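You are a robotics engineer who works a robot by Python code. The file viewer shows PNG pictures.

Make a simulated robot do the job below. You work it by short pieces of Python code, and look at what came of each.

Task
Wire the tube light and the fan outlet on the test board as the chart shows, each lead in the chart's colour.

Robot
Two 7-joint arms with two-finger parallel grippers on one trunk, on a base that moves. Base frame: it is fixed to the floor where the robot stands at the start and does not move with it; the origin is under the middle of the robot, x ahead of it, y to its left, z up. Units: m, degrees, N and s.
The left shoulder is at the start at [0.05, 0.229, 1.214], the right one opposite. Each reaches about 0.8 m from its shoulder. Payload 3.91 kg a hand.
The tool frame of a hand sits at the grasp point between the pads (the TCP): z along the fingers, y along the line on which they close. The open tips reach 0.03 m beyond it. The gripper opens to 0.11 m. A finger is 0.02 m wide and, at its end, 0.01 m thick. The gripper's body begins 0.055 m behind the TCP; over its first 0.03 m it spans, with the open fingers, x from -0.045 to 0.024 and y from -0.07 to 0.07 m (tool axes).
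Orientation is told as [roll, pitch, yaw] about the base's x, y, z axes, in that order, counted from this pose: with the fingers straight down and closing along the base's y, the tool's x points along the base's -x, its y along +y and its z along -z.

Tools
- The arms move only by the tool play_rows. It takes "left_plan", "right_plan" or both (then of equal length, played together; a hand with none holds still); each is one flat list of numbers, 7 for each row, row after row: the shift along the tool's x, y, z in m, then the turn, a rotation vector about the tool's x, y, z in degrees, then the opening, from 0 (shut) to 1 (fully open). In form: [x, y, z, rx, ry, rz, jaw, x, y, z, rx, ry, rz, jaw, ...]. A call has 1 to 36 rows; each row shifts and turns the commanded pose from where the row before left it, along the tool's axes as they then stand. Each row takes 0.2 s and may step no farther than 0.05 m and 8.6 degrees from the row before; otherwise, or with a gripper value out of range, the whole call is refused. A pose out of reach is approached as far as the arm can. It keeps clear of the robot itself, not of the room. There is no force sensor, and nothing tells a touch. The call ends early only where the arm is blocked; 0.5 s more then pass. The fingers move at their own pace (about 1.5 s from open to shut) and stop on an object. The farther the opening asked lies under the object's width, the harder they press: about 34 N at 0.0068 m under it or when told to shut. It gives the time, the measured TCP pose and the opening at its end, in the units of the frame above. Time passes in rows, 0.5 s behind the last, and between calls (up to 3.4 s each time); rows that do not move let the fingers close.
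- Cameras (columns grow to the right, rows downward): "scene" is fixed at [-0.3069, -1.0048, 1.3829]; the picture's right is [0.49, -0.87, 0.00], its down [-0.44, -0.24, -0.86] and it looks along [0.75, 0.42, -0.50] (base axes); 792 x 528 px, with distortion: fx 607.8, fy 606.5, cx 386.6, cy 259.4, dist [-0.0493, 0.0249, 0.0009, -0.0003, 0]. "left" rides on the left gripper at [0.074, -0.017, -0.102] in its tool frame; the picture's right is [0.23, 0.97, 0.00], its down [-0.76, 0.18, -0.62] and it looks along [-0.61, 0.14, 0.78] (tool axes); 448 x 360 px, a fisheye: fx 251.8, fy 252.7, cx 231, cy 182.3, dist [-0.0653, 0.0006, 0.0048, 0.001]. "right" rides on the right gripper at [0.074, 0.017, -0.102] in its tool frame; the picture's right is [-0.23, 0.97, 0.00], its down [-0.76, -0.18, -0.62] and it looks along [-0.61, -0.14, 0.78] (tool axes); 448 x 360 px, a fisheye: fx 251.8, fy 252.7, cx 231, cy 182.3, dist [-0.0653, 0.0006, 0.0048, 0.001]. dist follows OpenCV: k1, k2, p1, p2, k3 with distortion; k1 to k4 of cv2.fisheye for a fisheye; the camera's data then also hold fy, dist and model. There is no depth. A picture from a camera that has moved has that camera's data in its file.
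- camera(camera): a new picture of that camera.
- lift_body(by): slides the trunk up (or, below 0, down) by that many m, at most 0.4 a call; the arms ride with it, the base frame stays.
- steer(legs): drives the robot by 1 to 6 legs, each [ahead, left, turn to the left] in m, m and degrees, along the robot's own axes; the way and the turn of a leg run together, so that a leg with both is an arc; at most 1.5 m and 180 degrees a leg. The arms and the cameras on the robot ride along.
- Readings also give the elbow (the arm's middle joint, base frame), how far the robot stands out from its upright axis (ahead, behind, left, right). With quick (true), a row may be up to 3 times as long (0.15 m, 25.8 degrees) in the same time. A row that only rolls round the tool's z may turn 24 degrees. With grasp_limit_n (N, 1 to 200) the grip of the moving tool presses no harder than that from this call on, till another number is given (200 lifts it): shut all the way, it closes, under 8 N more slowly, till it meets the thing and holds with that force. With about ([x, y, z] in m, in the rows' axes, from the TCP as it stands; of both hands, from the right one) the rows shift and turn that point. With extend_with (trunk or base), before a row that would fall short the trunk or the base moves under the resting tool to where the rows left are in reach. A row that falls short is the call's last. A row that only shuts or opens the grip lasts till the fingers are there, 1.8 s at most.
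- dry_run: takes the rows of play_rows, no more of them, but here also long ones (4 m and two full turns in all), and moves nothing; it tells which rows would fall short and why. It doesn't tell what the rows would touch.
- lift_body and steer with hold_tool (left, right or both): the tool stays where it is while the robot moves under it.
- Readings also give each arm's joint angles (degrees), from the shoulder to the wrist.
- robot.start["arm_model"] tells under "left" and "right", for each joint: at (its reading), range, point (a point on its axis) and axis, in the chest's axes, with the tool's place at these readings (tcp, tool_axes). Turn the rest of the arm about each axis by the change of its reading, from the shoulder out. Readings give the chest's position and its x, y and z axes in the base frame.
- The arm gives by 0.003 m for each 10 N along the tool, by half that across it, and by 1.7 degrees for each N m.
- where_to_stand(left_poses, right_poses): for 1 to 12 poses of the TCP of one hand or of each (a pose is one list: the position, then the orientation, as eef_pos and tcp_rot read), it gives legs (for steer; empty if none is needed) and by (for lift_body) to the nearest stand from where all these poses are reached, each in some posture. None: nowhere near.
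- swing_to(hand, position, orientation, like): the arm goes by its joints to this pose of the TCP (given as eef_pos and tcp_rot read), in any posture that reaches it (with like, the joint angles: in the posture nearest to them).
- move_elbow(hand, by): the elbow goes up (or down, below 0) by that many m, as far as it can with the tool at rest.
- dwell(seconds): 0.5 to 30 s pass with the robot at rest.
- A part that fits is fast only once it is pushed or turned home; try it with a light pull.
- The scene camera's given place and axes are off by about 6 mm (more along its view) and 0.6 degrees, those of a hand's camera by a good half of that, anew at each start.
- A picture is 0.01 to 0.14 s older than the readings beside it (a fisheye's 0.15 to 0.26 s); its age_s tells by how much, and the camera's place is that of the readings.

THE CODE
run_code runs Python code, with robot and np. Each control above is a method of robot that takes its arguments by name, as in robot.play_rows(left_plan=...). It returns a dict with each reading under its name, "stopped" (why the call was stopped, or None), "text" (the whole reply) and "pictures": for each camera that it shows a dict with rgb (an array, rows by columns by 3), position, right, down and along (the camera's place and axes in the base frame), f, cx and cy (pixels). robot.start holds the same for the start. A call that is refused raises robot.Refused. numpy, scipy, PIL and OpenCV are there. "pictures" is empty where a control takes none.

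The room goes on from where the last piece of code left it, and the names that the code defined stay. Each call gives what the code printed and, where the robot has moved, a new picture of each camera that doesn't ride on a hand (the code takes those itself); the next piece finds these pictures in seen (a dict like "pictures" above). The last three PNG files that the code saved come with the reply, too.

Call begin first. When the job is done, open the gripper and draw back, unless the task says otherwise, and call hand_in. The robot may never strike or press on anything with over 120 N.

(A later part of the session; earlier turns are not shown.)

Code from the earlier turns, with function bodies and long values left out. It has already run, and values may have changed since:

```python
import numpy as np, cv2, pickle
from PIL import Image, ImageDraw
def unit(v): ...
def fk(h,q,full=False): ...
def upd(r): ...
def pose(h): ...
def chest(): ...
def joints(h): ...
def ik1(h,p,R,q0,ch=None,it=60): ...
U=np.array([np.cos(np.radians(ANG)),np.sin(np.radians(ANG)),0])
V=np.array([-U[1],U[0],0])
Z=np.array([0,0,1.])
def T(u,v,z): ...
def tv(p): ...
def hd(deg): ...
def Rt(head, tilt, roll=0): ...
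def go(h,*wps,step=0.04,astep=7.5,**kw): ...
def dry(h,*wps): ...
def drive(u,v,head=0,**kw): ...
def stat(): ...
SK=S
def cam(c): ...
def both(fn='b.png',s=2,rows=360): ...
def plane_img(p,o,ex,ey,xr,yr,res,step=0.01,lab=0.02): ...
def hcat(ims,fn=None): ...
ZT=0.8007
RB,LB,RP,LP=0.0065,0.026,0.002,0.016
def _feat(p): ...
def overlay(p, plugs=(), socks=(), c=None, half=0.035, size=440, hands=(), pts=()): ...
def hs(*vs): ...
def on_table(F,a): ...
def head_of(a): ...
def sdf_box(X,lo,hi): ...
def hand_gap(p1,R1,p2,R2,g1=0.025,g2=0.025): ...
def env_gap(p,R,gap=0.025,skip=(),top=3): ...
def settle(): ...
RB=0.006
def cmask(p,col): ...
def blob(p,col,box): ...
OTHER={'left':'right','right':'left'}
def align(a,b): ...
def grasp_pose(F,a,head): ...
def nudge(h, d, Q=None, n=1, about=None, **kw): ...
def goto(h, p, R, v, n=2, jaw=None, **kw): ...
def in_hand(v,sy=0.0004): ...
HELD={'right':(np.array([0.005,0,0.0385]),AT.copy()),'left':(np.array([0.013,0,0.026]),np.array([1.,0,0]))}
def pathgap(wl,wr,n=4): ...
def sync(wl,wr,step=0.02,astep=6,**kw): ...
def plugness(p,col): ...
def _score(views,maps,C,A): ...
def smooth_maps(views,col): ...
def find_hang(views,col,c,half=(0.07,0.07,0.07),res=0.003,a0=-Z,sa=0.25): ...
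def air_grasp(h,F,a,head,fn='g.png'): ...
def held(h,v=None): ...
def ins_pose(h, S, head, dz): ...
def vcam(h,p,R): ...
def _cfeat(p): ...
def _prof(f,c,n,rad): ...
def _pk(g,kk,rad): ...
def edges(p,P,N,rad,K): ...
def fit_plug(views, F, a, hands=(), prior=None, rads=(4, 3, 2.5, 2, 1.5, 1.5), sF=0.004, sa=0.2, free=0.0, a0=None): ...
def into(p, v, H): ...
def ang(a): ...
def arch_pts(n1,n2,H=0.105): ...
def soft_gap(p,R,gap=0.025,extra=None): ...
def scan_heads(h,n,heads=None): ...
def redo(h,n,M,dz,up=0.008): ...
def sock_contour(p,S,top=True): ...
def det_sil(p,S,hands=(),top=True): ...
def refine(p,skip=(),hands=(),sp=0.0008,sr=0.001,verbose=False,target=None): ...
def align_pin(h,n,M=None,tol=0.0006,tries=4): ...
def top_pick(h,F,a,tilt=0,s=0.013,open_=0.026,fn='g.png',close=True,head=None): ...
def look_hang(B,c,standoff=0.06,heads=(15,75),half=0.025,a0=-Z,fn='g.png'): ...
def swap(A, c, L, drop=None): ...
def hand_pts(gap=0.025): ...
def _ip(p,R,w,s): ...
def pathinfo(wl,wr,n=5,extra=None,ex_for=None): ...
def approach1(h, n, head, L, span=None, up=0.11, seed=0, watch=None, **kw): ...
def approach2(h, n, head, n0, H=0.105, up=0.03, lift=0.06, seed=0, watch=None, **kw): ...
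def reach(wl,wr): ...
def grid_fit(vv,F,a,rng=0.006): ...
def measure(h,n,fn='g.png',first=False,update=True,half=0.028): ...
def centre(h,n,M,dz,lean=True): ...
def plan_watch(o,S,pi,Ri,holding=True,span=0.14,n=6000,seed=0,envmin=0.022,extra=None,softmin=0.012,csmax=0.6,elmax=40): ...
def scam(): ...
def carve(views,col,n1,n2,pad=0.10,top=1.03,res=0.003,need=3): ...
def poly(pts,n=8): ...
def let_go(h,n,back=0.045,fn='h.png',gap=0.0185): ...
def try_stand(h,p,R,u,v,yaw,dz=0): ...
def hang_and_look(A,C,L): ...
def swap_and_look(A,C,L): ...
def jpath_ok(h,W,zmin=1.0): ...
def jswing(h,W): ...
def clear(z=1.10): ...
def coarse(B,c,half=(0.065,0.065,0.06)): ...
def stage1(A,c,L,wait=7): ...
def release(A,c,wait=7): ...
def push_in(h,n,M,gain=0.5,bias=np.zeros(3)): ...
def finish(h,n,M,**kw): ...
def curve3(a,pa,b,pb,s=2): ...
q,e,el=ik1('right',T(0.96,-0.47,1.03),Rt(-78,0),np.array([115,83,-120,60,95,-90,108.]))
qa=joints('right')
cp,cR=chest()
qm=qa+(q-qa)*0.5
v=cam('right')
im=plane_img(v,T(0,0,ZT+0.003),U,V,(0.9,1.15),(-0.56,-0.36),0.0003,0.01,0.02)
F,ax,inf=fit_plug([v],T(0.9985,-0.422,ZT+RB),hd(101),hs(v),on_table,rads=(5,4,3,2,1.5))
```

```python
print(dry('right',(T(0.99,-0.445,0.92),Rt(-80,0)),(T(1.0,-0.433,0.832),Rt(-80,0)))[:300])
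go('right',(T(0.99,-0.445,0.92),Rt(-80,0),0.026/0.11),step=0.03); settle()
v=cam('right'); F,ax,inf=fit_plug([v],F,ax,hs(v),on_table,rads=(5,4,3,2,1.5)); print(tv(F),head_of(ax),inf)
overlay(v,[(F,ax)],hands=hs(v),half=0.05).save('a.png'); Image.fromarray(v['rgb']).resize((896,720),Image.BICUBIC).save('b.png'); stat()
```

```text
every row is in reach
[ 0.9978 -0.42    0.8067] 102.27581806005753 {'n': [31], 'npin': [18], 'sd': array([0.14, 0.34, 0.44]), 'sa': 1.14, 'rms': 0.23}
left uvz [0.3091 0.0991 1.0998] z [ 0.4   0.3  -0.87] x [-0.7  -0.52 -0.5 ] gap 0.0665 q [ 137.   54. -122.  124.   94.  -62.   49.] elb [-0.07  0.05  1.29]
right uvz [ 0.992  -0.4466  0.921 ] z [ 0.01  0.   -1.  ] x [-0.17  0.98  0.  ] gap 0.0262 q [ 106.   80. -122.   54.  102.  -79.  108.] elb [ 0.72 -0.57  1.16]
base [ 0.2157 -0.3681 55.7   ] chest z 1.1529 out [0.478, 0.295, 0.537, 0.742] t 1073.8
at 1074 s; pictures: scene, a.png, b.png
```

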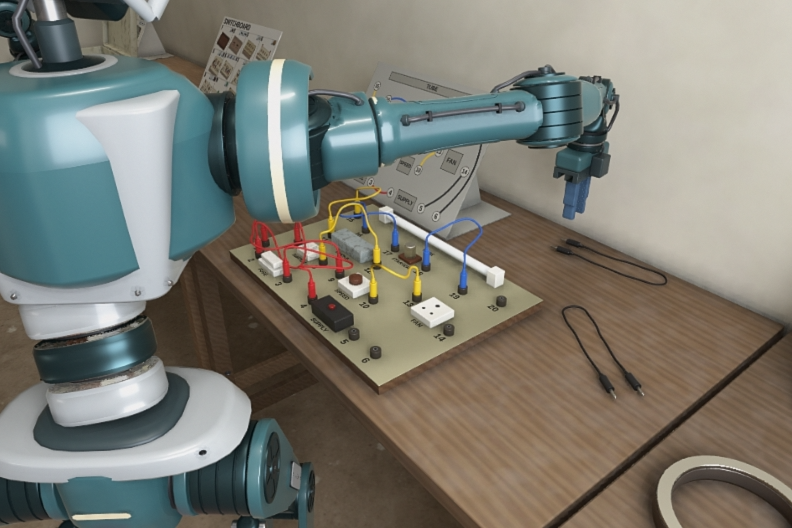

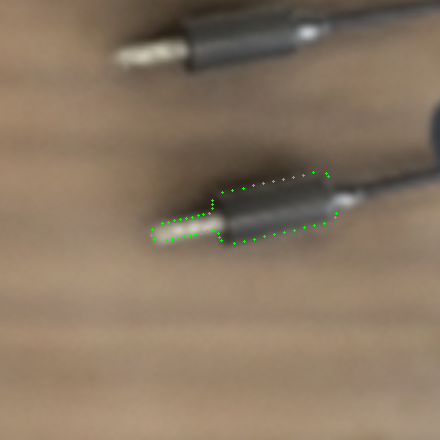

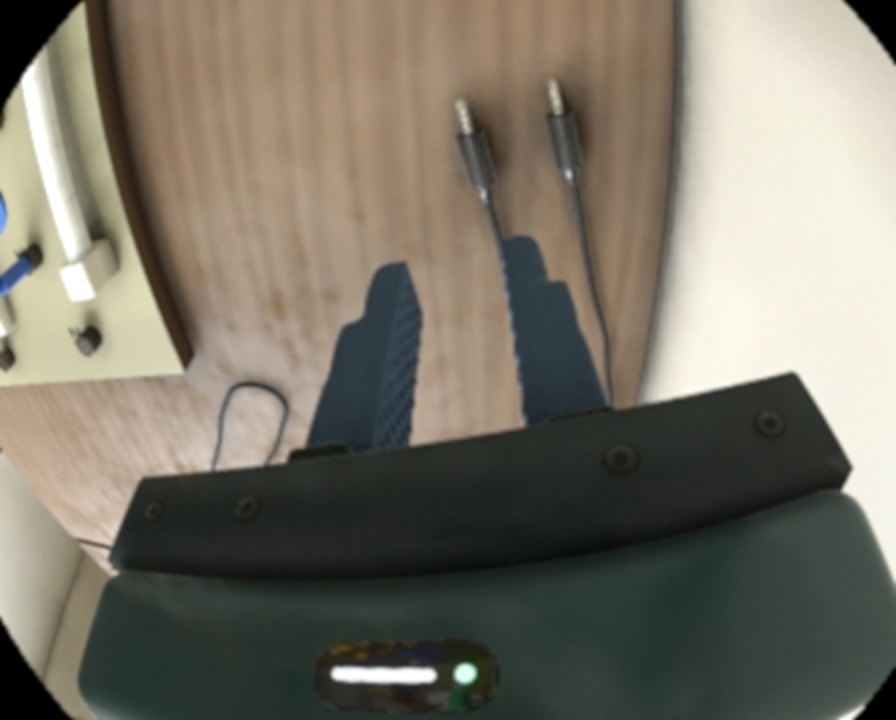

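```python
print(top_pick('right',F,ax,tilt=0,open_=0.028)); stat()
```

```text
plug [ 0.9976 -0.4181  0.8067] 100.1 [28] 0.31
err [ 1.5 -0.5  0.2] gap 0.0104
True
left uvz [0.3092 0.0992 1.0998] z [ 0.4   0.3  -0.87] x [-0.7  -0.52 -0.5 ] gap 0.0665 q [ 137.   54. -122.  124.   94.  -62.   49.] elb [-0.07  0.05  1.29]
right uvz [ 1.0015 -0.4308  0.8325] z [-0. -0. -1.] x [-0.17  0.98 -0.  ] gap 0.0104 q [  85.   70. -120.   41.  116.  -67.  102.] elb [ 0.74 -0.52  1.13]
base [ 0.2157 -0.3681 55.7   ] chest z 1.1529 out [0.483, 0.295, 0.537, 0.742] t 1079.1
at 1079 s; pictures: scene, g.png
```

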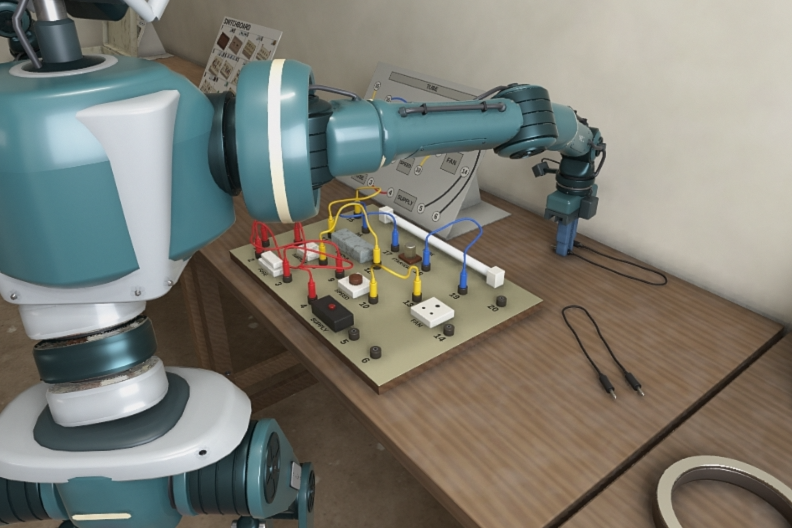

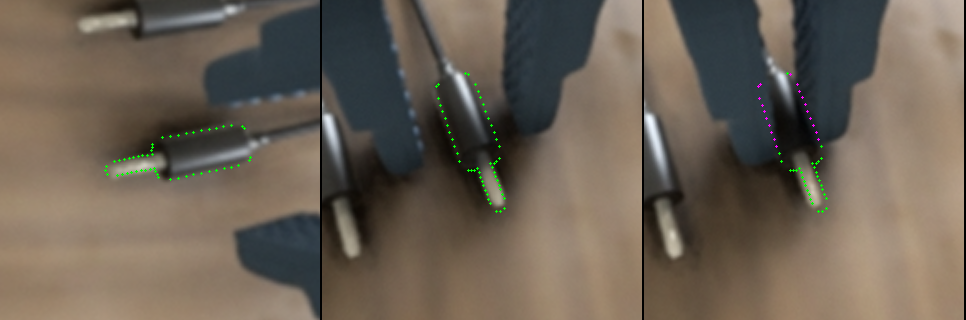

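```python
W=[(T(0.995,-0.44,0.88),Rt(-80,0)),(T(0.97,-0.50,1.0),Rt(-75,0)),(T(0.93,-0.56,1.10),Rt(-40,20)),(T(0.88,-0.62,1.21),Rt(0,40))]
t=dry('right',*[(w[0],w[1],None,4) for w in W]); print(t[:400])
p,R=pose('right')
for w in W:
    for k in (0.33,0.66,1):
        pp,RR=_ip(p,R,w,k); print(tv(pp).round(2),env_gap(pp,RR,0.012,top=2))
    p,R=w
```

```text
every row is in reach
[ 1.   -0.43  0.85] [(0.0174, 'table'), (0.0271, 'wall')]
[ 1.   -0.44  0.86] [(0.0293, 'wall'), (0.0331, 'table')]
[ 1.   -0.44  0.88] [(0.0315, 'wall'), (0.0493, 'table')]
[ 0.99 -0.46  0.92] [(0.0394, 'wall'), (0.0889, 'table')]
[ 0.98 -0.48  0.96] [(0.0474, 'wall'), (0.1161, 'chart3')]
[ 0.97 -0.5   1.  ] [(0.0557, 'wall'), (0.1361, 'chart3')]
[ 0.96 -0.52  1.03] [(0.0731, 'wall'), (0.1465, 'chart3')]
[ 0.94 -0.54  1.07] [(0.0946, 'wall'), (0.1663, 'chart3')]
[ 0.93 -0.56  1.1 ] [(0.1207, 'wall'), (0.2006, 'chart3')]
[ 0.91 -0.58  1.14] [(0.156, 'wall'), (0.2481, 'chart3')]
[ 0.9  -0.6   1.17] [(0.1748, 'wall'), (0.2821, 'chart3')]
[ 0.88 -0.62  1.21] [(0.1931, 'wall'), (0.3268, 'chart3')]
at 1079 s; pictures: scene
```

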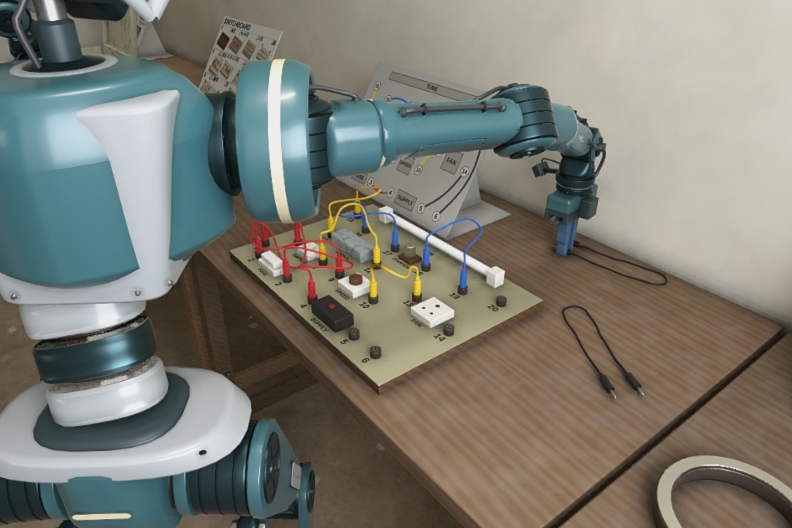

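```python
ok=go('right',*W,step=0.02,astep=5); print(ok); stat()
if ok: upd(robot.lift_body(by=0.06)); stat()
```

```text
True
left uvz [0.3091 0.099  1.1   ] z [ 0.4   0.3  -0.87] x [-0.7  -0.52 -0.5 ] gap 0.0665 q [ 138.   54. -121.  124.   95.  -63.   48.] elb [-0.07  0.05  1.29]
right uvz [ 0.878  -0.6223  1.2087] z [ 0.64  0.   -0.77] x [-0.77  0.01 -0.64] gap 0.0104 q [  99.  121.  -52.  101.   72. -101.   26.] elb [ 0.58 -0.73  1.14]
base [ 0.2157 -0.3681 55.7   ] chest z 1.1509 out [0.478, 0.295, 0.537, 0.721] t 1085.4
left uvz [0.3092 0.099  1.1589] z [ 0.4   0.3  -0.87] x [-0.7  -0.52 -0.5 ] gap 0.0665 q [ 138.   54. -121.  124.   95.  -63.   48.] elb [-0.07  0.05  1.34]
right uvz [ 0.8783 -0.6215  1.2678] z [ 0.64  0.   -0.77] x [-0.77  0.01 -0.64] gap 0.0104 q [  98.  121.  -52.  101.   72. -101.   26.] elb [ 0.58 -0.73  1.2 ]
base [ 0.2157 -0.3681 55.7   ] chest z 1.208 out [0.478, 0.295, 0.537, 0.721] t 1086.9
at 1087 s; pictures: scene
```

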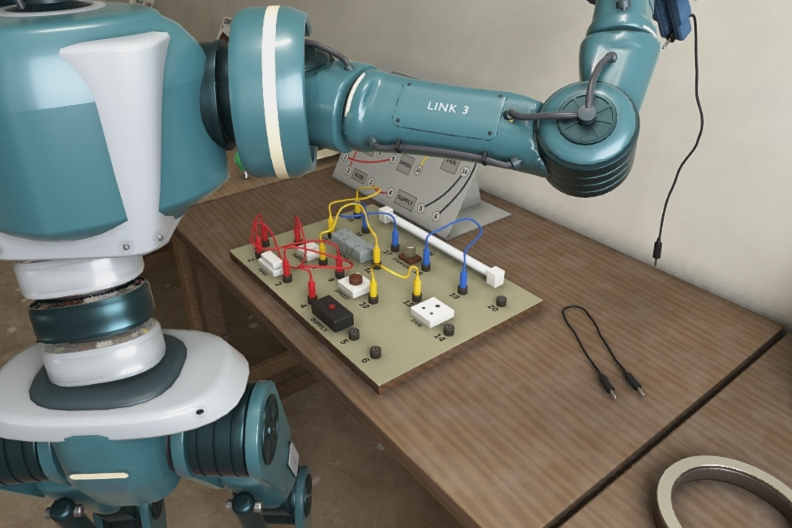

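```python
r=drive(0.17,-0.47,0,hold_tool='right'); print(r['text'][:300]); stat()
```

```text
time: 1099.2
left_eef_pos: [0.4459, -0.5086, 1.1596]
left_tcp_rot: [0.3, -30.0, -43.3]
left_finger_gap: 0.0665
left_joint angles: [137.5, 53.8, -121.1, 123.8, 94.6, -62.5, 48.5]
left_elbow: [0.3322, -0.147, 1.3483]
right_eef_pos: [0.5538, -0.9246, 1.2675]
right_tcp_rot: [0.2, -39.8, -24.1]
right_fin
left uvz [ 0.6122 -0.2875  1.1596] z [ 0.47 -0.16 -0.87] x [-0.82  0.29 -0.5 ] gap 0.0665 q [ 138.   54. -121.  124.   95.  -62.   48.] elb [ 0.36 -0.    1.35]
right uvz [ 0.8776 -0.6256  1.2675] z [ 0.64 -0.   -0.77] x [-0.77  0.01 -0.64] gap 0.0104 q [100.  11. -59.  45.  53. -84.  27.] elb [ 0.52 -0.74  1.27]
base [ 0.169  -0.4688 -0.7   ] chest z 1.2099 out [0.736, 0.295, 0.537, 0.346] t 1099.2
at 1099 s; pictures: scene
```

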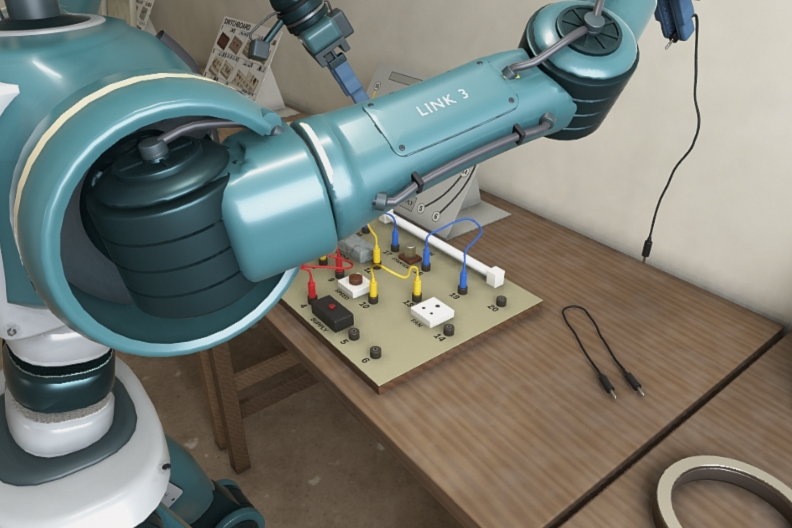

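```python
W=[(T(0.78,-0.62,1.29),Rt(20,40)),(T(0.62,-0.58,1.31),Rt(40,38))]
print(dry('right',*[(w[0],w[1],None,4) for w in W])[:300])
ok=go('right',*W,step=0.02,astep=5); print(ok)
if ok: drive(0.09,-0.53,0)
stat()
```

```text
every row is in reach
True
left uvz [ 0.5326 -0.3519  1.1604] z [ 0.47 -0.16 -0.87] x [-0.82  0.29 -0.5 ] gap 0.0665 q [ 137.   54. -121.  124.   94.  -62.   49.] elb [ 0.29 -0.07  1.35]
right uvz [ 0.5408 -0.6439  1.3112] z [ 0.47  0.39 -0.79] x [-0.61 -0.5  -0.62] gap 0.0104 q [  94.   34.  -45.  106.   86. -102.   29.] elb [ 0.4  -0.93  1.25]
base [ 0.0876 -0.5317 -0.4   ] chest z 1.2139 out [0.481, 0.295, 0.537, 0.462] t 1104.8
at 1105 s; pictures: scene
```

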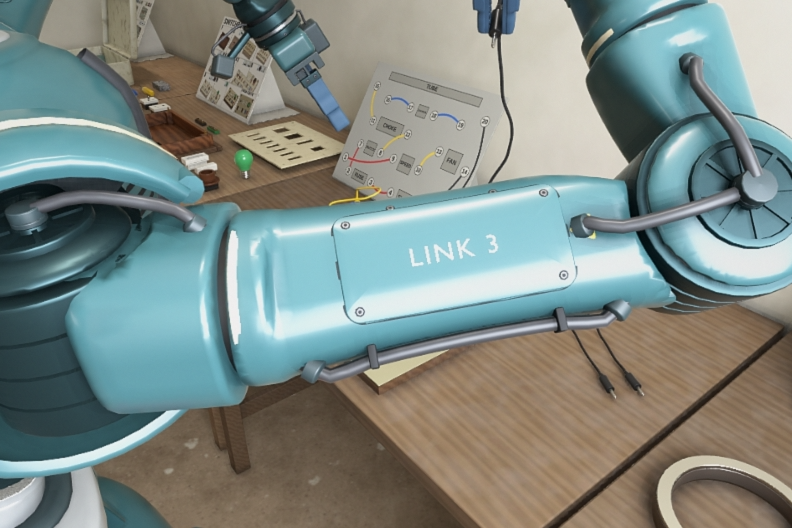

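```python
C=T(0.55,-0.535,0.965); L=0.355
pA=C-hd(40)*0.08+Z*(L-0.005); pB,RB_=grasp_pose(C,-Z,-60); pB=pB-hd(-60)*0.115+Z*0.03
print(tv(pA),tv(pB),reach([(pB,RB_)],[(pA,Rt(40,35))]), pathinfo([(pB,RB_)],[(pA,Rt(40,35))]))
```

```text
[ 0.4887 -0.5864  1.315 ] [ 0.485  -0.4225  1.0303] True {'hands': np.float64(0.199), 'span': np.float64(0.32), 'env': np.float64(0.154), 'softL': np.float64(0.111), 'softR': np.float64(0.384)}
at 1108 s; pictures: scene
```

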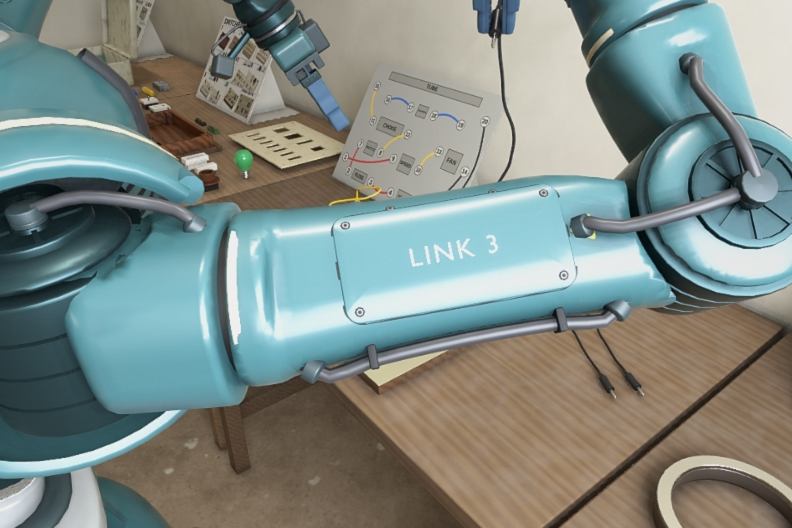

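```python
r=hang_and_look('right',C,L); print(r); both(rows=360); stat()
```

```text
hands 0.200  span max 0.320 env 0.154
coarse [ 0.5474 -0.5392  0.9361] [ 0.11 -0.07 -0.99] [0.85 0.87]
hang [ 0.5457 -0.5387  0.9368] [ 0.01 -0.02 -1.  ] [0.9  0.72] {'n': [30, 28], 'npin': [6, 12], 'sd': array([0.46, 0.46, 0.74]), 'sa': 0.48, 'rms': 0.33}
(array([ 0.2844, -0.7121,  0.9368]), array([ 0.0026, -0.0254, -0.9997]), True)
left uvz [ 0.5294 -0.4658  0.9831] z [ 0.15 -0.55 -0.82] x [-0.22  0.79 -0.57] gap 0.0774 q [ 106.   40. -125.  113.  100.  -29.  -11.] elb [ 0.38 -0.12  1.27]
right uvz [ 0.4898 -0.585   1.314 ] z [ 0.44  0.37 -0.82] x [-0.63 -0.52 -0.58] gap 0.0104 q [ 104.   29.  -54.  110.   92. -100.   43.] elb [ 0.4  -0.9   1.29]
base [ 0.0873 -0.532  -0.4   ] chest z 1.2154 out [0.493, 0.295, 0.487, 0.434] t 1124.7
at 1125 s; pictures: scene, a.png, b.png
```

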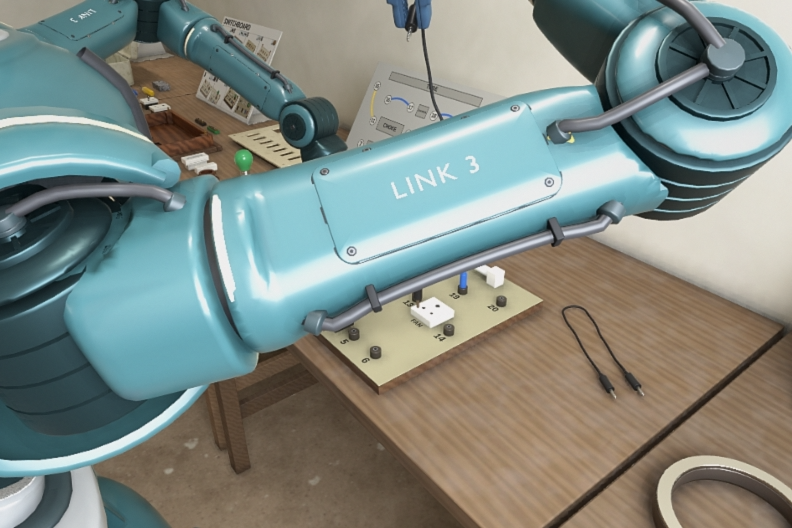

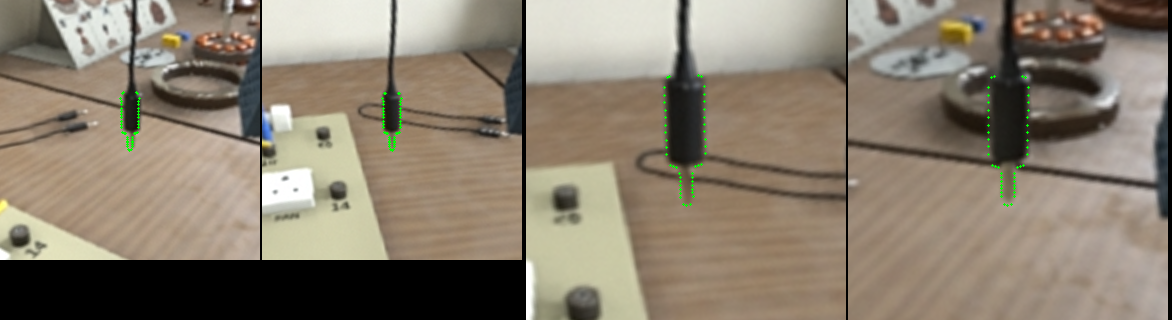

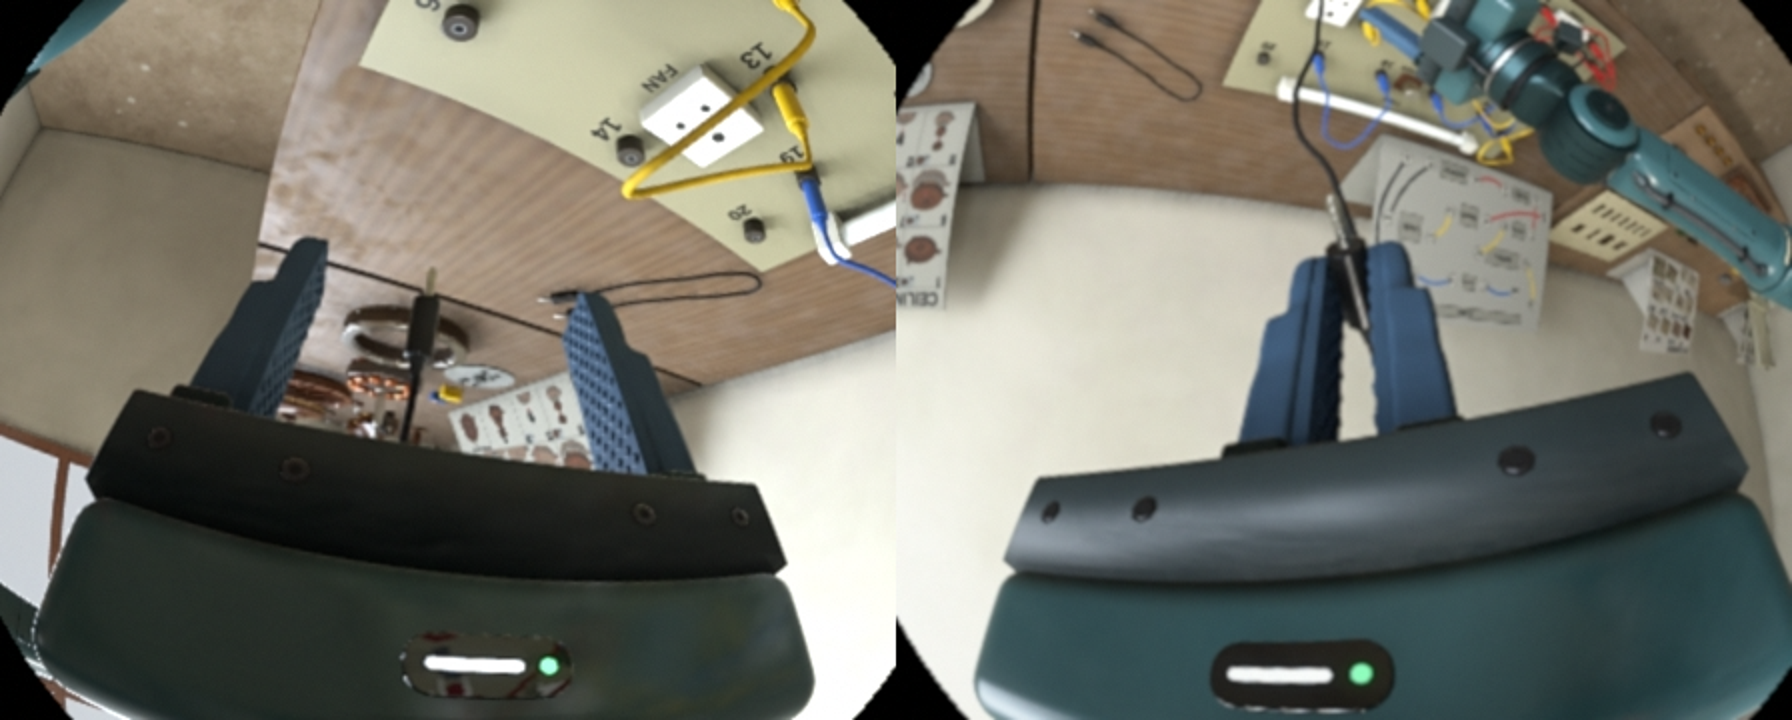

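```python
F,ax,ok=r
print(air_grasp('left',F,ax,-45)); stat()
```

```text
gap to other hand 0.135 [(0.1228, 'board')]
err [-0.6  1.2 -2.1] gap 0.0101 held (array([ 0.0106, -0.    ,  0.0379]), array([0.5701, 0.    , 0.8216]))
True
left uvz [ 0.5365 -0.5294  0.9733] z [ 0.42 -0.42 -0.81] x [-0.58  0.56 -0.59] gap 0.0101 q [  95.   30. -113.  116.   52.  -46.   60.] elb [ 0.42 -0.17  1.23]
right uvz [ 0.4898 -0.585   1.314 ] z [ 0.44  0.37 -0.82] x [-0.63 -0.52 -0.58] gap 0.0104 q [ 104.   29.  -54.  110.   92. -100.   43.] elb [ 0.4  -0.9   1.29]
base [ 0.0873 -0.532  -0.4   ] chest z 1.2159 out [0.476, 0.295, 0.433, 0.434] t 1129.6
at 1130 s; pictures: scene, g.png
```

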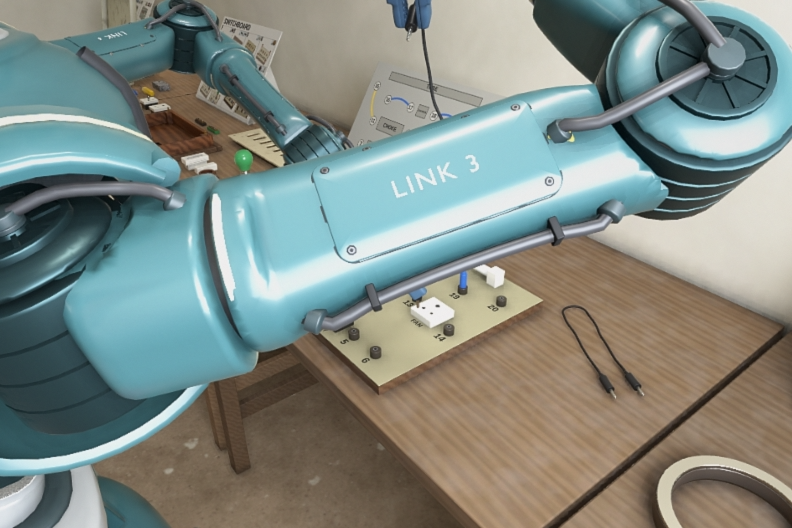

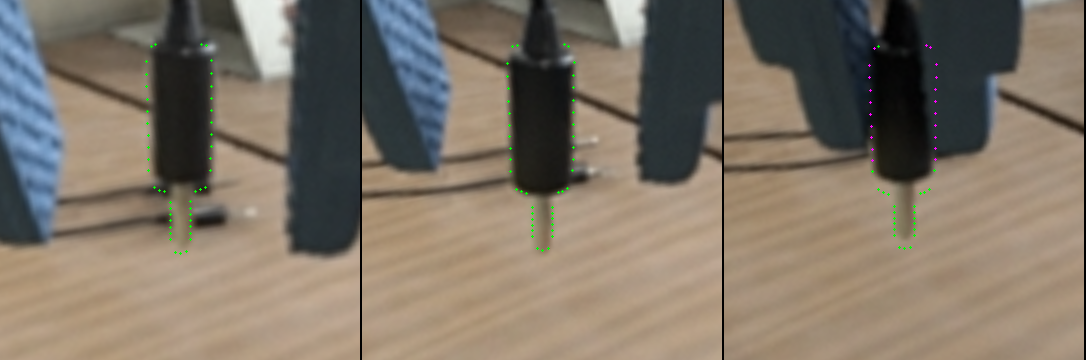

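```python
L=0.362; C2=T(0.58,-0.545,0.99)
r=swap_and_look('right',C2,L); print(r); stat()
```

```text
hands 0.087  span max 0.303 env 0.126
coarse [ 0.5846 -0.538   0.9568] [ 0.05  0.48 -0.87] [0.87 0.85]
hang [ 0.5828 -0.5387  0.959 ] [-0.04  0.47 -0.88] [0.96 0.95] {'n': [40, 26], 'npin': [12, 6], 'sd': array([0.47, 0.39, 0.36]), 'sa': 0.46, 'rms': 0.29}
(array([ 0.3184, -0.727 ,  0.959 ]), array([ 0.1518,  0.4498, -0.8801]), True)
left uvz [ 0.5553 -0.5015  1.3002] z [ 0.41 -0.41 -0.82] x [-0.58  0.58 -0.58] gap 0.0102 q [129.  32. -94.  97. 111. -70.  25.] elb [ 0.36 -0.16  1.38]
right uvz [ 0.5641 -0.6112  1.0044] z [ 0.15  0.56 -0.82] x [-0.2  -0.79 -0.58] gap 0.0766 q [ 74.  44. -79. 105.  89. -59. -19.] elb [ 0.36 -0.96  1.15]
base [ 0.0873 -0.532  -0.4   ] chest z 1.2096 out [0.53, 0.295, 0.437, 0.494] t 1152.1
at 1152 s; pictures: scene, a.png
```

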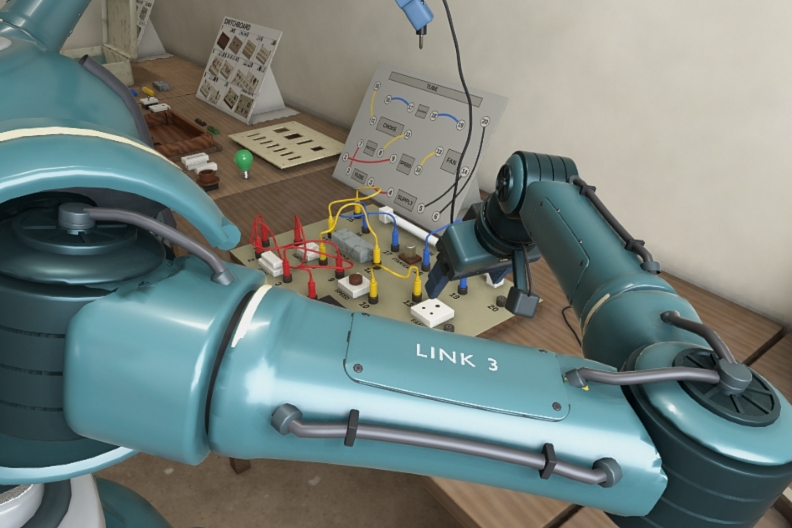

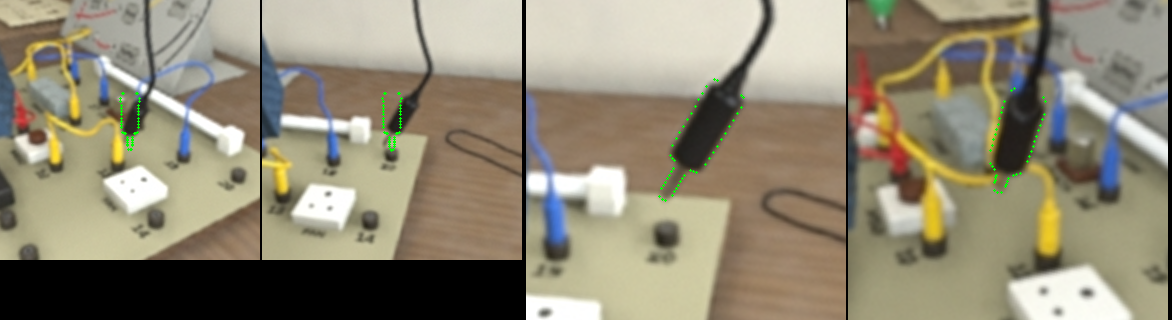

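```python
F,ax,ok=r
for hh in (15,30,45,60,75):
    pg,Rg=grasp_pose(F,ax,hh); q,e,el=ik1('right',pg,Rg,joints('right')); fw=unit(Rg[:,2]-ax*(Rg[:,2]@ax))
    print(hh,tv(pg).round(3),tv(Rg[:,2]).round(2),q.round(0),round(e,4),tv(el).round(2),env_gap(pg,Rg,top=1),env_gap(pg-fw*0.035,Rg,top=1),round(soft_gap(pg,Rg),3))
```

```text
15 [ 0.57  -0.559  0.989] [ 0.52  0.52 -0.67] [ 62.  38. -76. 115.  44. -54.  74.] 0.0001 [ 0.37 -0.94  1.09] [(0.136, 'board')] [(0.1351, 'board')] 0.078
30 [ 0.571 -0.562  0.987] [ 0.47  0.65 -0.61] [ 62.  42. -77. 113.  52. -42.  54.] 0.0002 [ 0.35 -0.96  1.1 ] [(0.136, 'board')] [(0.1333, 'board')] 0.081
45 [ 0.574 -0.565  0.986] [ 0.38  0.75 -0.55] [ 61.  43. -77. 109.  70. -33.  24.] 0.0 [ 0.35 -0.96  1.1 ] [(0.1365, 'board')] [(0.1321, 'board')] 0.084
60 [ 0.577 -0.567  0.984] [ 0.26  0.83 -0.5 ] [ 59.  43. -73. 102.  94. -33. -14.] 0.0 [ 0.34 -0.96  1.09] [(0.136, 'table')] [(0.1224, 'table')] 0.088
75 [ 0.58  -0.568  0.983] [ 0.12  0.88 -0.46] [ 57.  40. -69.  95. 111. -42. -44.] 0.0001 [ 0.35 -0.95  1.08] [(0.1316, 'table')] [(0.116, 'table')] 0.09
at 1152 s; pictures: none, as the robot has not moved
```

```python
print(air_grasp('right',F,ax,35)); stat()
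scan_heads('right',14,[45,60,70,80,90,100]); scan_heads('left',5,[-20,-10,0,10,20,30])
```

```text
gap to other hand 0.185 [(0.1361, 'board')]
err [-1.1  0.9 -0.2] gap 0.0106 held (array([0.0085, 0.    , 0.0376]), array([ 0.5774, -0.    ,  0.8164]))
True
left uvz [ 0.5553 -0.5015  1.3003] z [ 0.41 -0.41 -0.82] x [-0.58  0.58 -0.58] gap 0.0102 q [129.  32. -94.  97. 111. -70.  24.] elb [ 0.36 -0.16  1.38]
right uvz [ 0.5722 -0.5648  0.9862] z [ 0.44  0.68 -0.58] x [-0.7  -0.15 -0.7 ] gap 0.0106 q [ 58.  42. -74. 112.  56. -40.  43.] elb [ 0.35 -0.96  1.09]
base [ 0.0873 -0.532  -0.4   ] chest z 1.2091 out [0.511, 0.295, 0.437, 0.488] t 1157.9
45 [(0.0131, 'fan'), (0.0357, 'table')] soft 0.020 ik True 42.0
60 [(0.0137, 'fan'), (0.0357, 'table')] soft 0.037 ik True 43.0
70 [(0.0146, 'fan'), (0.0357, 'table')] soft 0.044 ik True 42.0
80 [(0.0165, 'fan'), (0.0357, 'table')] soft 0.050 ik True 40.0
90 [(0.0186, 'fan'), (0.0357, 'table')] soft 0.056 ik True 37.0
100 [(0.0163, 'fan'), (0.0357, 'table')] soft 0.062 ik True 33.0
20 [(0.0023, 'supply'), (0.0372, 'table')] soft 0.062 ik True 16.0
10 [(0.0023, 'supply'), (0.0372, 'table')] soft 0.069 ik True 16.0
0 [(0.0018, 'supply'), (0.0372, 'table')] soft 0.075 ik True 17.0
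-10 [(0.0014, 'supply'), (0.0372, 'table')] soft 0.069 ik True 18.0
-20 [(0.0017, 'supply'), (0.0372, 'table')] soft 0.058 ik True 20.0
-30 [(0.0026, 'supply'), (0.0335, 4)] soft 0.045 ik True 22.0
at 1158 s; pictures: scene, g.png
```

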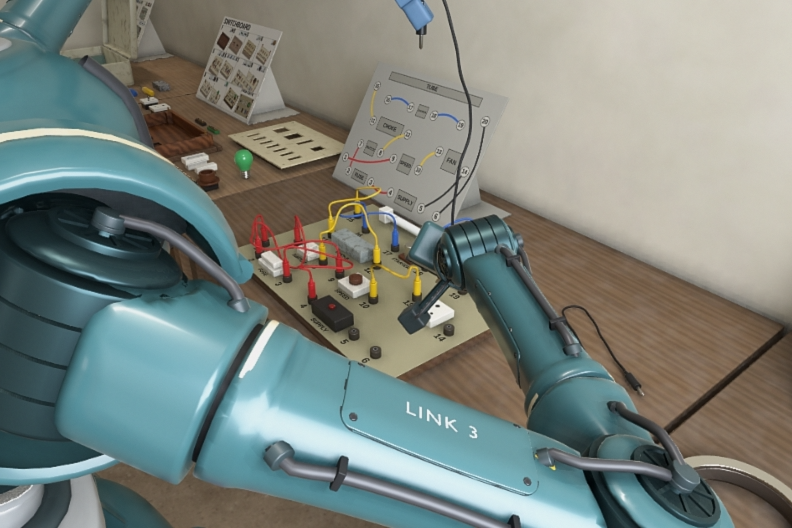

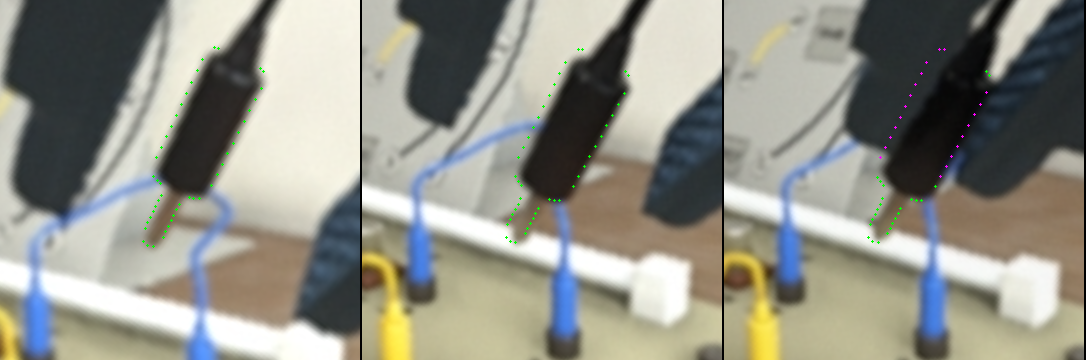

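```python
ok=approach1('right',14,80,L,softmin=0.02); print(ok); stat()
if ok: M=measure('right',14,first=True); both(rows=240)
```

```text
watch [ 0.542 -0.388  0.903] head 25 tilt 37 D 0.234 el 28 cos 0.06
{'hands': np.float64(0.054), 'span': np.float64(0.284), 'env': np.float64(0.026), 'softL': np.float64(0.021), 'softR': np.float64(0.044)}
True
left uvz [ 0.5399 -0.3879  0.901 ] z [ 0.54  0.26 -0.8 ] x [-0.73 -0.34 -0.6 ] gap 0.0101 q [  95.   26. -127.  116.   46.  -79.  130.] elb [ 0.43 -0.19  1.22]
right uvz [ 0.636  -0.5166  0.896 ] z [ 0.1   0.57 -0.82] x [-0.14 -0.8  -0.58] gap 0.0106 q [ 68.  18. -83.  70.  91. -53. -37.] elb [ 0.42 -0.85  1.1 ]
base [ 0.0873 -0.532  -0.4   ] chest z 1.2065 out [0.599, 0.295, 0.418, 0.375] t 1163.4
tip [ 1.12  0.7  13.42] lean [0.1 0. ] n [6, 10] [0, 4] 0.24 sock [0.09, 0.04] [0.09] held [ 8.1 -0.3 36.8] 35.2
at 1163 s; pictures: scene, g.png, b.png
```

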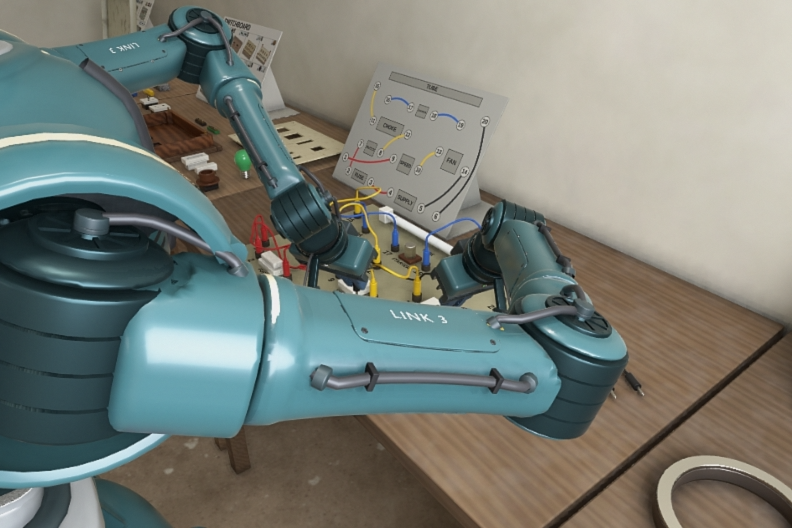

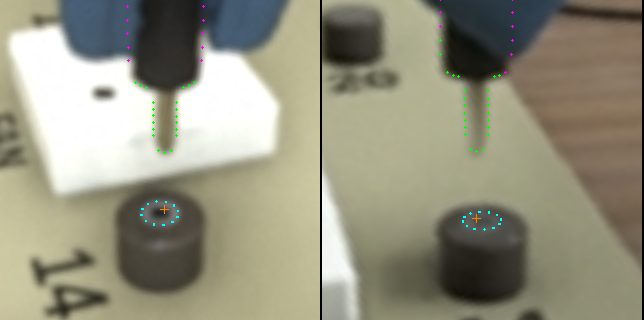

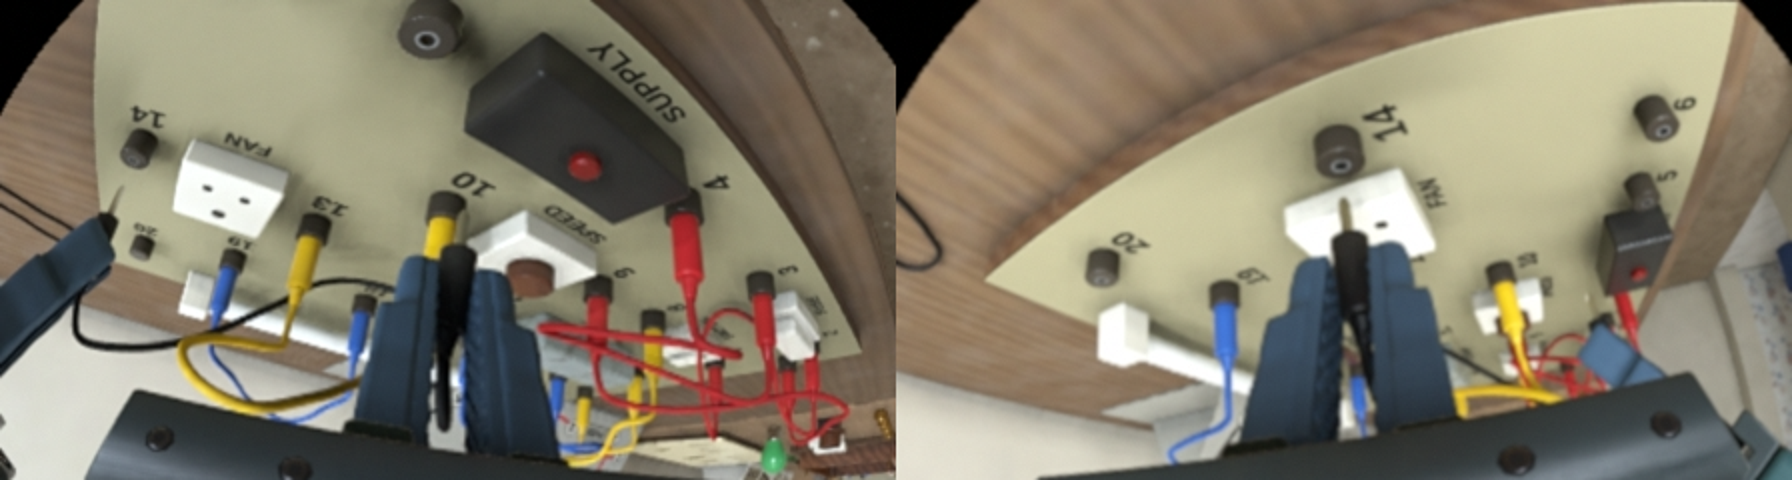

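```python
M=align_pin('right',14,M)
hcat([overlay(x,[(M['F'],M['a'])],[SK[14]],c=SK[14]+Z*0.008,half=0.018,hands=hs(M['v'],M['w']),size=500) for x in (M['v'],M['w'])],'g.png')
```

```text
tip [-1.26  1.23  6.2 ] lean [-0.1  0.1] n [6, 5] [0, 0] 0.21 sock [0.11, 0.09] [0.09] held [ 8.1 -0.3 36.8] 35.2
tip [ 1.05 -0.55  4.17] lean [0.  0.1] n [6, 7] [0, 2] 0.21 sock [0.09, 0.01] [0.07] held [ 8.1 -0.4 36.6] 35.1
tip [ 1.23 -1.27  3.59] lean [0.  0.2] n [6, 7] [0, 2] 0.21 sock [0.07, 0.03] [0.07] held [ 8.  -0.4 36.8] 35.1
tip [-0.01 -0.19  4.94] lean [-0.1 -0. ] n [6, 7] [0, 2] 0.22 sock [0.07, 0.03] [0.08] held [ 8.2 -0.4 36.5] 35.3
at 1169 s; pictures: scene, a.png, g.png
```

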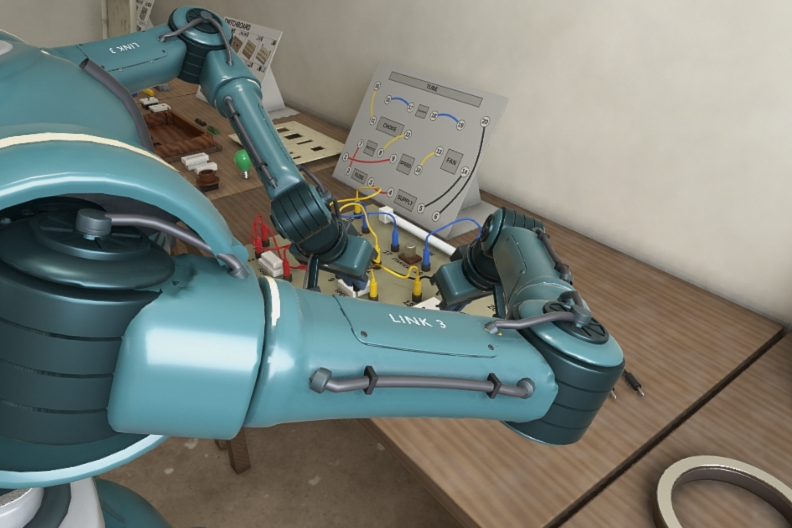

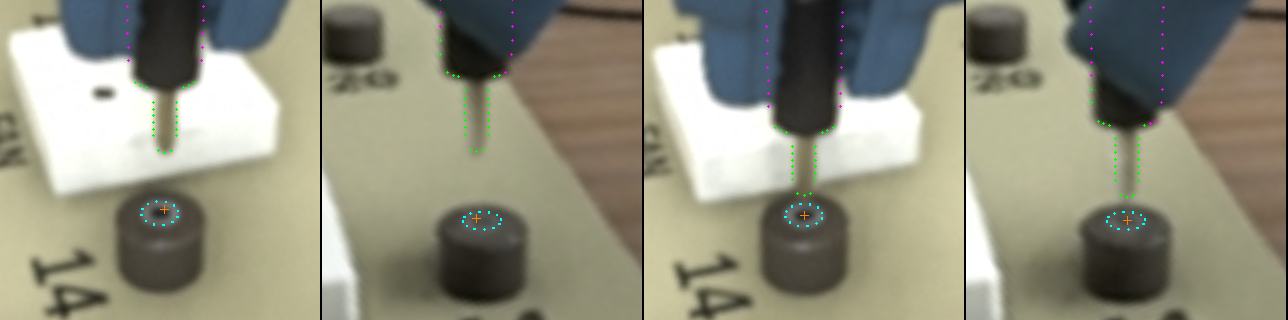

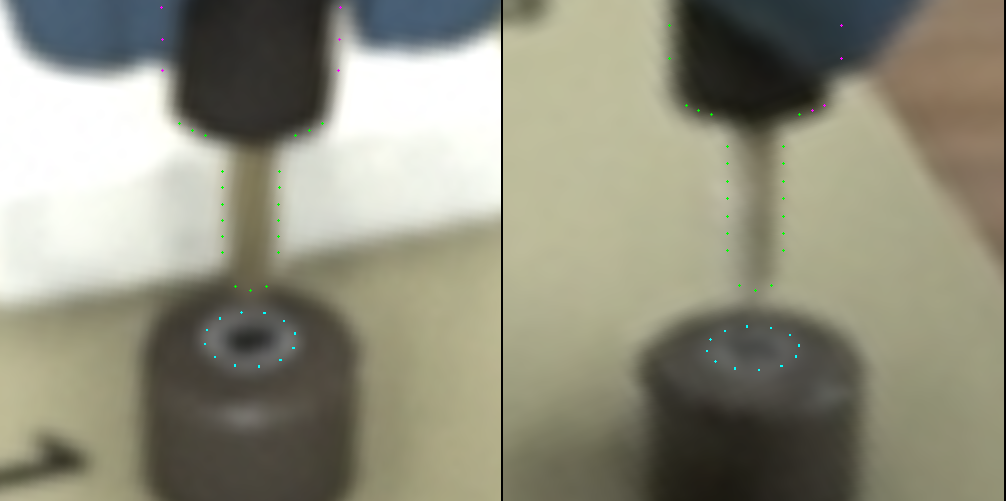

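```python
ok=finish('right',14,M); stat()
```

```text
tip [-0.02 -0.25 -4.25] lean [ 0.  -0.2] n [10, 6] [4, 2] 0.22 sock [0.07] [0.09] held [ 8.  -0.4 36.8] 35.2
tip [  0.37   0.71 -15.03] lean [0.2 0.6] n [3, 7] [0, 4] 0.26 sock [0.05] None held [ 7.1 -0.7 36.5] 34.8
tip [  0.95   1.7  -14.77] lean [ 0.1 -0.2] n [1, 8] [0, 4] 0.33 sock [0.03] None held [ 6. -1. 37.] 35.9
SLIP or stuck, lag 0.009595678643469448
lag mm 7.3
tip [  0.7    0.81 -14.61] lean [0.2 0.1] n [3, 7] [0, 4] 0.35 sock [0.03] None held [ 6.7 -1.  36.4] 35.3
FAILED 14
left uvz [ 0.5389 -0.3874  0.9034] z [ 0.54  0.26 -0.8 ] x [-0.72 -0.34 -0.6 ] gap 0.0102 q [  95.   26. -127.  116.   46.  -79.  130.] elb [ 0.43 -0.19  1.22]
right uvz [ 0.6338 -0.5186  0.8666] z [ 0.11  0.57 -0.82] x [-0.14 -0.8  -0.58] gap 0.0106 q [ 64.  17. -83.  67.  90. -51. -40.] elb [ 0.41 -0.84  1.08]
base [ 0.0873 -0.532  -0.4   ] chest z 1.206 out [0.597, 0.295, 0.418, 0.37] t 1176.8
at 1177 s; pictures: scene, g.png
```

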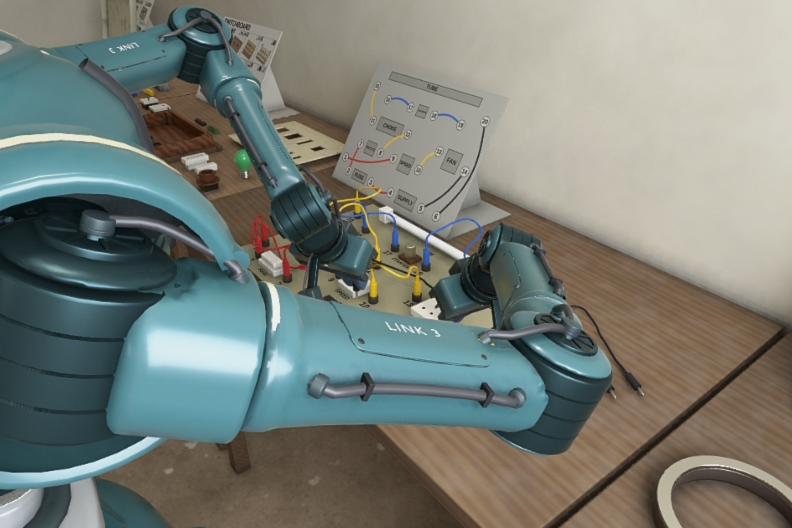

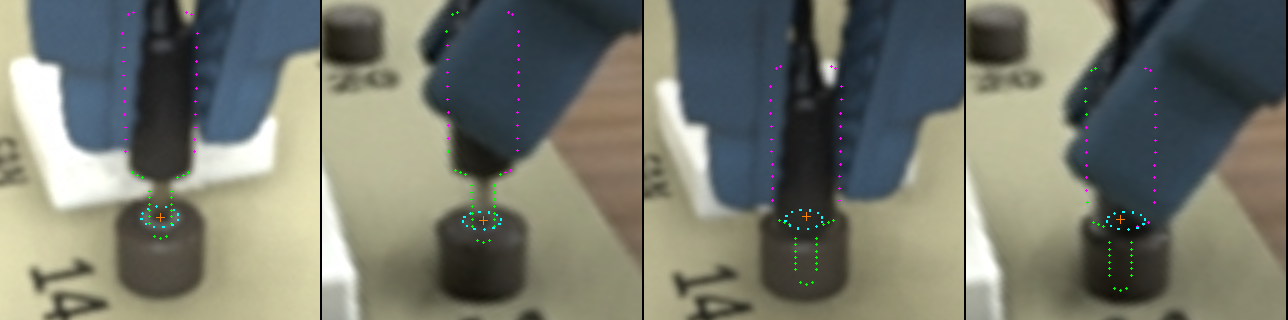

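```python
def bright(im,g=0.55): return Image.fromarray((255*(np.array(im)/255.)**g).astype(np.uint8))
def peek(h,n,fn='g.png',half=0.022,size=500):
    v=cam(h); w=cam(OTHER[h]); H=hs(v,w); v=refine(v,hands=H,target=n); w=refine(w,hands=H,target=n); H=hs(v,w)
    F,a=held(h,v); e=F+a*LP-SK[n]; print('tip by hand',(tv(e)*1000).round(2),np.degrees(tv(a)[:2]).round(1))
    if fn: hcat([bright(overlay(x,[(F,a)],[],c=SK[n]+Z*0.008,half=half,hands=H,size=size)) for x in(v,w)],fn)
    return e
print(HELD['right']); peek('right',14)
```

```text
(array([ 0.008 , -0.0004,  0.0366]), array([ 0.5772, -0.0013,  0.8166]))
tip by hand [ -0.     0.03 -15.54] [0.3 0.1]
at 1177 s; pictures: g.png
```

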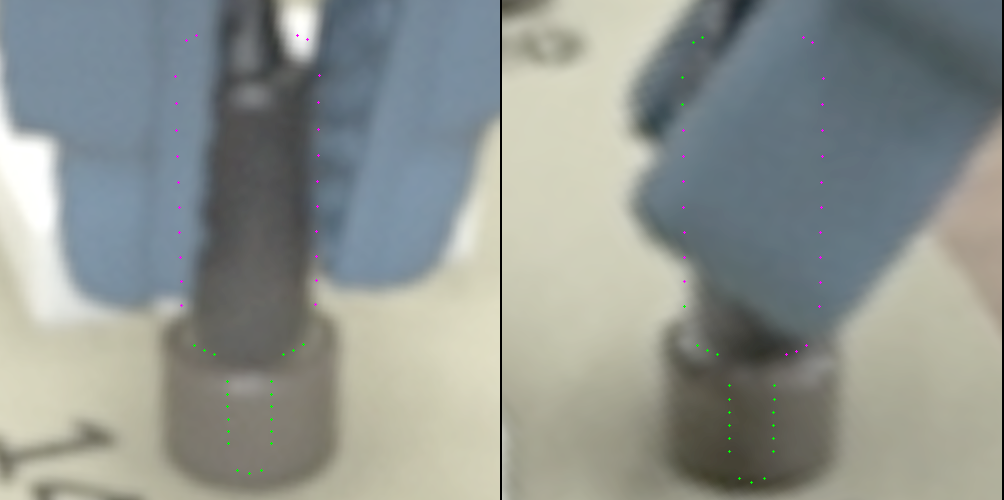

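```python
nudge('right',-Z*0.007,n=5); settle(); peek('right',14,'a.png'); nudge('right',Z*0.0065,n=4); settle(); peek('right',14)
```

```text
tip by hand [  0.06   0.28 -15.68] [0.2 0.4]
tip by hand [  0.     0.36 -15.69] [0.2 0.2]
at 1180 s; pictures: scene, a.png, g.png
```

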